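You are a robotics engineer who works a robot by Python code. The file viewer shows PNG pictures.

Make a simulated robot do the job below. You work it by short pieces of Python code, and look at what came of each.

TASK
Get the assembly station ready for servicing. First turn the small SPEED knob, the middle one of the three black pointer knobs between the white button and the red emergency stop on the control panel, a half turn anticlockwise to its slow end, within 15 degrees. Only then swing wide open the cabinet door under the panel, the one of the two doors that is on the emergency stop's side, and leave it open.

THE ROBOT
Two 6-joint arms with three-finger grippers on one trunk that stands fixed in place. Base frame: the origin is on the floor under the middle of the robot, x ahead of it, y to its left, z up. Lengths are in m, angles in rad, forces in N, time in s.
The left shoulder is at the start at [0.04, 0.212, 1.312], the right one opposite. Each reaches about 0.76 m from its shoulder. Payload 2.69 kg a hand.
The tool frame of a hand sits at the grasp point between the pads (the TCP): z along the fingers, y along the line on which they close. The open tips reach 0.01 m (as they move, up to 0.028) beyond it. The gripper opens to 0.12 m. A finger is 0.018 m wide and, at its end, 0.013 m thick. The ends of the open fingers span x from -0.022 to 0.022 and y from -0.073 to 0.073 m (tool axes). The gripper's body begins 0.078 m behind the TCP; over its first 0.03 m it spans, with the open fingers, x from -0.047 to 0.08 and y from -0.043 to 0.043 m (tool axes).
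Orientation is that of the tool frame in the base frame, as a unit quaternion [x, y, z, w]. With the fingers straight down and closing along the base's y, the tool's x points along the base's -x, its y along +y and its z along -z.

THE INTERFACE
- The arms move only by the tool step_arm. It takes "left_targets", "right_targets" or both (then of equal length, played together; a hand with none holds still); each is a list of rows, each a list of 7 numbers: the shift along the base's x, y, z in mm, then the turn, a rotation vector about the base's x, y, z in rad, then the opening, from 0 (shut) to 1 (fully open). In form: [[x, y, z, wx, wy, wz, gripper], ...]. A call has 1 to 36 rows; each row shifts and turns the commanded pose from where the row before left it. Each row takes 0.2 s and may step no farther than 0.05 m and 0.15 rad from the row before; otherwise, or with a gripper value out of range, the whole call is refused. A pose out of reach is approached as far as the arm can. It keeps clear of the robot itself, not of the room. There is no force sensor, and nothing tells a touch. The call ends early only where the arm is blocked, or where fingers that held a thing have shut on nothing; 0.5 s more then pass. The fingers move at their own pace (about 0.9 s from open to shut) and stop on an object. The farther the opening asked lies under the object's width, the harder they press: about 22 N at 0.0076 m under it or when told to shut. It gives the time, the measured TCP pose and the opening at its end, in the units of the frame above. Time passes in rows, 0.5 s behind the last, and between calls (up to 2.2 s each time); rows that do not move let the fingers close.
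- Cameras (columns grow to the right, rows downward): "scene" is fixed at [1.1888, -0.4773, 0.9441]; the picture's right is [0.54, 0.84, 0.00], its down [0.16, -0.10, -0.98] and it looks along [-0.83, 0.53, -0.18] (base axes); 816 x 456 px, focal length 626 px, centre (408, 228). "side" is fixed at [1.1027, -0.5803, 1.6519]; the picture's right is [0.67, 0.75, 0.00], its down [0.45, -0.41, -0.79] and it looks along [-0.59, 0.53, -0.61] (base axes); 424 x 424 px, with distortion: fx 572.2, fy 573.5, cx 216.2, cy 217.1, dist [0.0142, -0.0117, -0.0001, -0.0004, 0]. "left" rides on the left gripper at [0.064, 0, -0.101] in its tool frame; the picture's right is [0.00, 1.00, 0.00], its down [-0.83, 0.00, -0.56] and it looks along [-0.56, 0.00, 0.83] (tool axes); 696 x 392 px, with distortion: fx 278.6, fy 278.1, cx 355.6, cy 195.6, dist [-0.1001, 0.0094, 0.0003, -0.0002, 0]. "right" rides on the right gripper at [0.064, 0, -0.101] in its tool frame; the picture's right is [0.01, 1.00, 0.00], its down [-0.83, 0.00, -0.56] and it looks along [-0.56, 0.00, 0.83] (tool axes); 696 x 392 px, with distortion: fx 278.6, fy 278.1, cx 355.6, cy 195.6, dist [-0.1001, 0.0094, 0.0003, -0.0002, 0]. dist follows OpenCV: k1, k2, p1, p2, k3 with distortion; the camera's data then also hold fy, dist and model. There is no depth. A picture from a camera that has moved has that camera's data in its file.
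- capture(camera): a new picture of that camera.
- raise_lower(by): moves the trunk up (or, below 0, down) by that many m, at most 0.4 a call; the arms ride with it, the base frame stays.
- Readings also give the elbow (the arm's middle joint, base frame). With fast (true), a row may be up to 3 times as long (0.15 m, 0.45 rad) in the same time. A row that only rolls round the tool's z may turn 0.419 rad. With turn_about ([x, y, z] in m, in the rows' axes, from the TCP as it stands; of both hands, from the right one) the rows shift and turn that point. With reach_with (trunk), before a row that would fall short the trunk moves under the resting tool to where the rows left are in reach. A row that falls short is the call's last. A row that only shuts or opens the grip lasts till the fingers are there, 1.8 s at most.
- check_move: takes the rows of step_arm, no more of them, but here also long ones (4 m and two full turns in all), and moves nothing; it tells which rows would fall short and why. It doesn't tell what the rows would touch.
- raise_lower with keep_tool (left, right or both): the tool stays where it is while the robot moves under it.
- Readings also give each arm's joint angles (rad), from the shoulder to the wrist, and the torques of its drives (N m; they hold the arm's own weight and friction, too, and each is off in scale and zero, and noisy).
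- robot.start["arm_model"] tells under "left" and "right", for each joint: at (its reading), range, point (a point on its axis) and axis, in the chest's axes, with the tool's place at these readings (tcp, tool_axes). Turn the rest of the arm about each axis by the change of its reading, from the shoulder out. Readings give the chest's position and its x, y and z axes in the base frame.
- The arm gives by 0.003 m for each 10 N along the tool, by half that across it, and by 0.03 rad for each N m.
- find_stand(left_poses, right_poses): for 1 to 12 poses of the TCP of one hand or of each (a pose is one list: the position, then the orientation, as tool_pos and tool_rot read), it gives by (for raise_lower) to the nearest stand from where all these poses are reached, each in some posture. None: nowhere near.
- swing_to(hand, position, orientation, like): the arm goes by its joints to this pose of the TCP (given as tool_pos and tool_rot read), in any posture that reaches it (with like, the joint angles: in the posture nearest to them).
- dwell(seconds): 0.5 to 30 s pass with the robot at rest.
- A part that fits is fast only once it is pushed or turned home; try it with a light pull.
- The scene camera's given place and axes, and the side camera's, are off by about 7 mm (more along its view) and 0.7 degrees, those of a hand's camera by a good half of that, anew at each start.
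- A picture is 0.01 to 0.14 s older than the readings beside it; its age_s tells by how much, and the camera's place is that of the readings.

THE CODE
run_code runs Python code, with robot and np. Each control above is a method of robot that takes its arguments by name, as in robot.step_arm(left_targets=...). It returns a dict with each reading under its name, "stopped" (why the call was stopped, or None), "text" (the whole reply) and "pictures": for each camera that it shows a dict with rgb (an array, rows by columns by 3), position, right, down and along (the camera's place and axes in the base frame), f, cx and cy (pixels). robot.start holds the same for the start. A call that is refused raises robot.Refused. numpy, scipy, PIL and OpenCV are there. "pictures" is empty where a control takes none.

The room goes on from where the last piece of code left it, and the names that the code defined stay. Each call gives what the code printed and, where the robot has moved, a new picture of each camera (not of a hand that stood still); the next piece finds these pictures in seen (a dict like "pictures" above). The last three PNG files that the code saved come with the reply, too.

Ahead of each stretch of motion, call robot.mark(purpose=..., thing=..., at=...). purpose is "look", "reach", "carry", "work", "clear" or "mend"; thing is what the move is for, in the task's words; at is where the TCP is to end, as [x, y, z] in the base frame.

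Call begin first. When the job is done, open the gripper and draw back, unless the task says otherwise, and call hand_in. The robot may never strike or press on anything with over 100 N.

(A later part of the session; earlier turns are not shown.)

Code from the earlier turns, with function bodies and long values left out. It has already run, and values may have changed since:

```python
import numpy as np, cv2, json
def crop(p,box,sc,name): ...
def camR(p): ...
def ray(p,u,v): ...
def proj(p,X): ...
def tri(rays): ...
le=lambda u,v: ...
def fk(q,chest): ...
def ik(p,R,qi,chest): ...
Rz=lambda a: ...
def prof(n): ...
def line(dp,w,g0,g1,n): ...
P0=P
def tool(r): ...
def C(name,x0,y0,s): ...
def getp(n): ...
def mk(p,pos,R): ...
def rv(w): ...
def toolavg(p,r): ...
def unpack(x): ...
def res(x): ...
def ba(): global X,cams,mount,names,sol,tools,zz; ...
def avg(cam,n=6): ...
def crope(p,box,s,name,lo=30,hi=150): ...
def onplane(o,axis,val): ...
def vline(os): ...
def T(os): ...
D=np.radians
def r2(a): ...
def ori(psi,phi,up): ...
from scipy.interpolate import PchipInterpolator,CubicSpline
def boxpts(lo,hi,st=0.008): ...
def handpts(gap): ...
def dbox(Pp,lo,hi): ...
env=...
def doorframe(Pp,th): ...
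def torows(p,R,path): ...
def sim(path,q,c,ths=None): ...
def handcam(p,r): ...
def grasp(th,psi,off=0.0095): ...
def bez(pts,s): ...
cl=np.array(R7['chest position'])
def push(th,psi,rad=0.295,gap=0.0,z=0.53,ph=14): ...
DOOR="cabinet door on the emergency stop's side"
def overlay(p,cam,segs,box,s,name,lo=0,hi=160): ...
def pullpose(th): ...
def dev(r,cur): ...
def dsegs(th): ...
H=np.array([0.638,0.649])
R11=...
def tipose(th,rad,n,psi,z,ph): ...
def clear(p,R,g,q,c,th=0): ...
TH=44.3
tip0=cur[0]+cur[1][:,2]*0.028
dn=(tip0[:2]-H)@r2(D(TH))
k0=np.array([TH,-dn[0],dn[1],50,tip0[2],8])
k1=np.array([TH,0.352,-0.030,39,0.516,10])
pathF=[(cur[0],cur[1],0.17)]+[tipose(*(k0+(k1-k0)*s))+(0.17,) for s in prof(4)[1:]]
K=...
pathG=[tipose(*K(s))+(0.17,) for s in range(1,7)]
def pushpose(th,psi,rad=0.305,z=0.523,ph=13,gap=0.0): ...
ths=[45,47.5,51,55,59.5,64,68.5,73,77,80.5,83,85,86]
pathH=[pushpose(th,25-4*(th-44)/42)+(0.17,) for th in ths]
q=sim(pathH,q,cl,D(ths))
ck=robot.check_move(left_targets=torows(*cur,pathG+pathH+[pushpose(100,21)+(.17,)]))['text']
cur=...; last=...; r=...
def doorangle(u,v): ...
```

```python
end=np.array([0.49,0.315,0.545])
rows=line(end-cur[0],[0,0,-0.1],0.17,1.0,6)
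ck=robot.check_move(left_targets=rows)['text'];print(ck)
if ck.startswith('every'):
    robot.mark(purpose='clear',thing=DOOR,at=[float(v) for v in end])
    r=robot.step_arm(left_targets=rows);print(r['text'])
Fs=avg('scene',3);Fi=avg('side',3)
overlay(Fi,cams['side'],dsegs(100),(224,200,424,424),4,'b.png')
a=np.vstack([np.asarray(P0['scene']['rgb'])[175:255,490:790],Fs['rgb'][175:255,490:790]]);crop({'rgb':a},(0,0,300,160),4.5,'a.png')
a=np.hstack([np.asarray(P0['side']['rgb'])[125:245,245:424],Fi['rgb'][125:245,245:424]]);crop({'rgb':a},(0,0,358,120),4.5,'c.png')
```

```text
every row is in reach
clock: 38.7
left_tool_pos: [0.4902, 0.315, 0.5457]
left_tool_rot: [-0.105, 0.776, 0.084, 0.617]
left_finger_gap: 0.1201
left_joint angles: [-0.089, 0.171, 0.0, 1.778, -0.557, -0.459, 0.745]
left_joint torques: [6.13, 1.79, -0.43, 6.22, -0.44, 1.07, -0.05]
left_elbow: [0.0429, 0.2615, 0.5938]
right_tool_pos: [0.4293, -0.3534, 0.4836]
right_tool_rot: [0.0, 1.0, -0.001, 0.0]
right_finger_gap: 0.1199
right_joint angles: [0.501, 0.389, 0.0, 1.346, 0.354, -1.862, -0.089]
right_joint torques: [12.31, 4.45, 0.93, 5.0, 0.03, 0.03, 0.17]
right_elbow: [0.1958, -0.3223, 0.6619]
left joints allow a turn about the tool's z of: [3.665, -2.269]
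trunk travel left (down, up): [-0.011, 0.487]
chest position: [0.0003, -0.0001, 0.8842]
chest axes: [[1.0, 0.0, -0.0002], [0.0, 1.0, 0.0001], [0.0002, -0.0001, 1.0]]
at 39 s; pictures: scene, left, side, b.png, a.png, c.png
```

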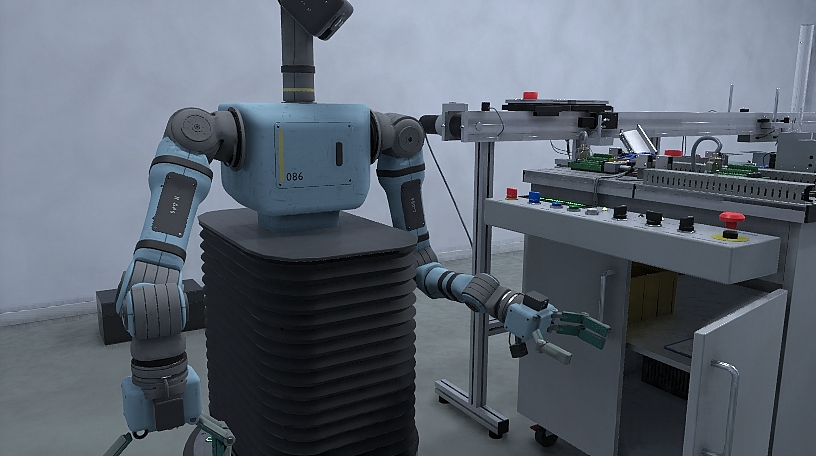

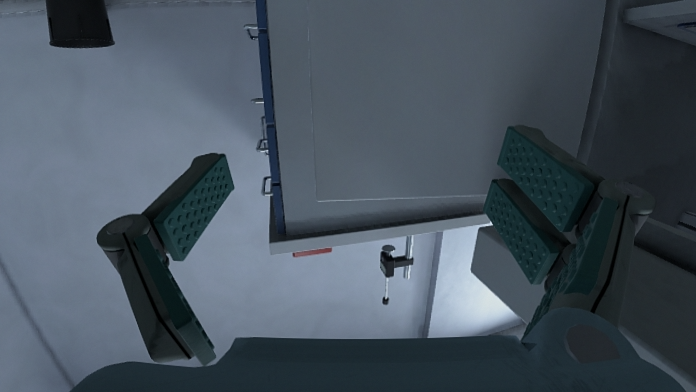

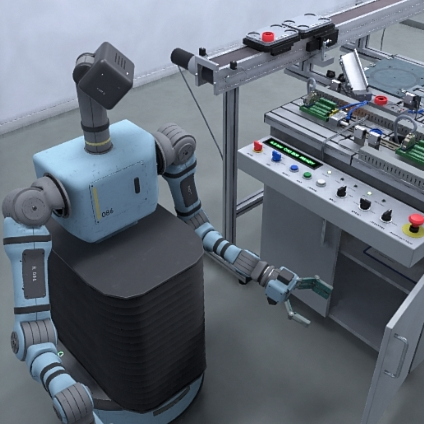

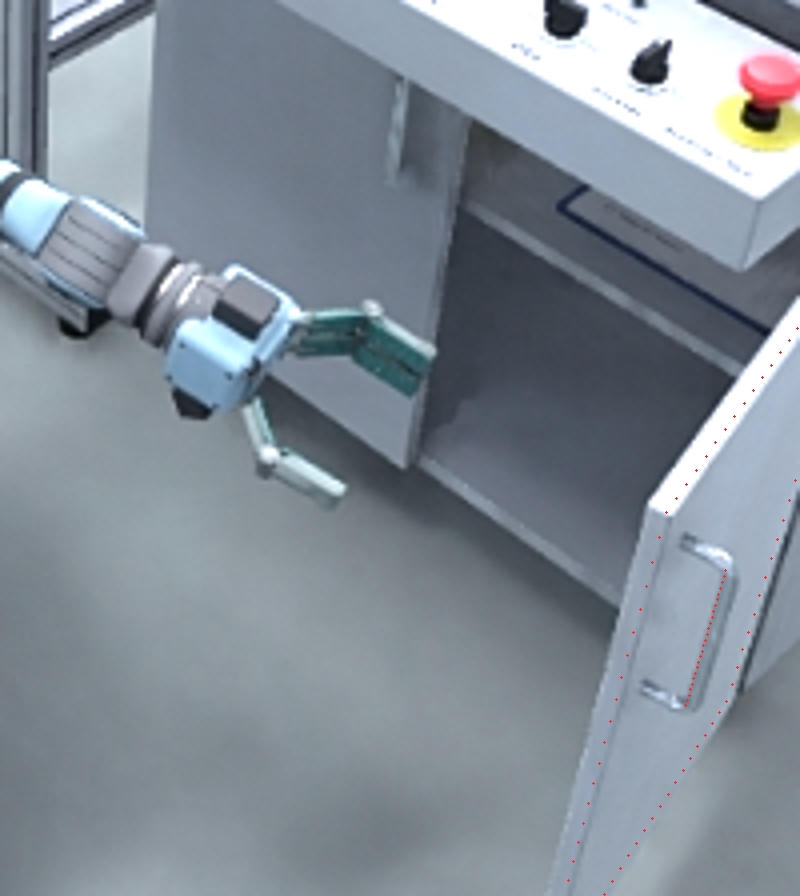

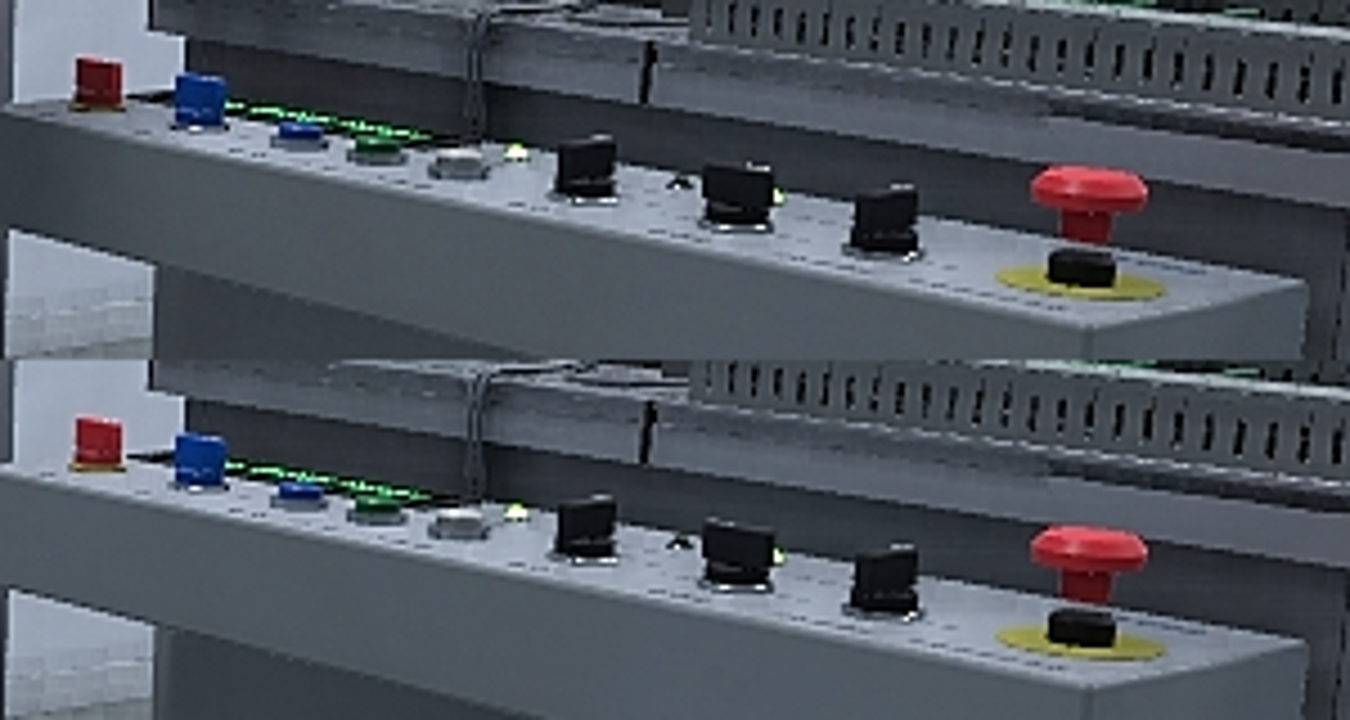

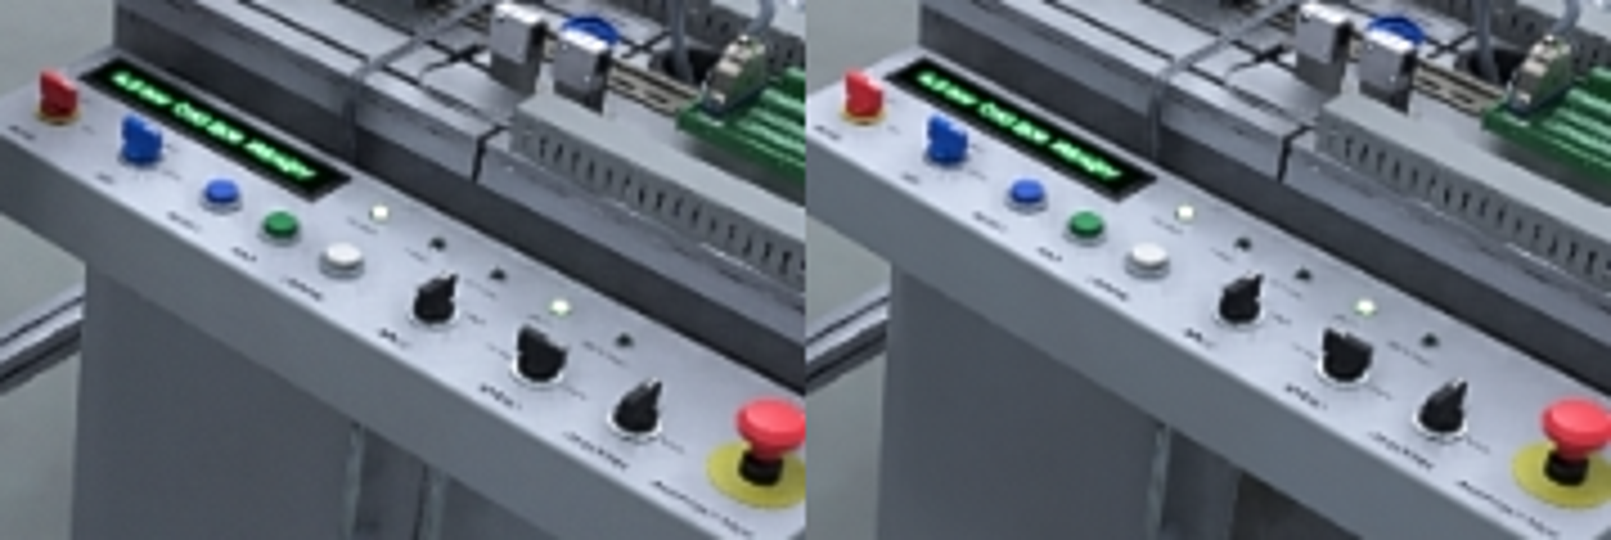

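Request:
hand_in()

```text
Handed in.
```

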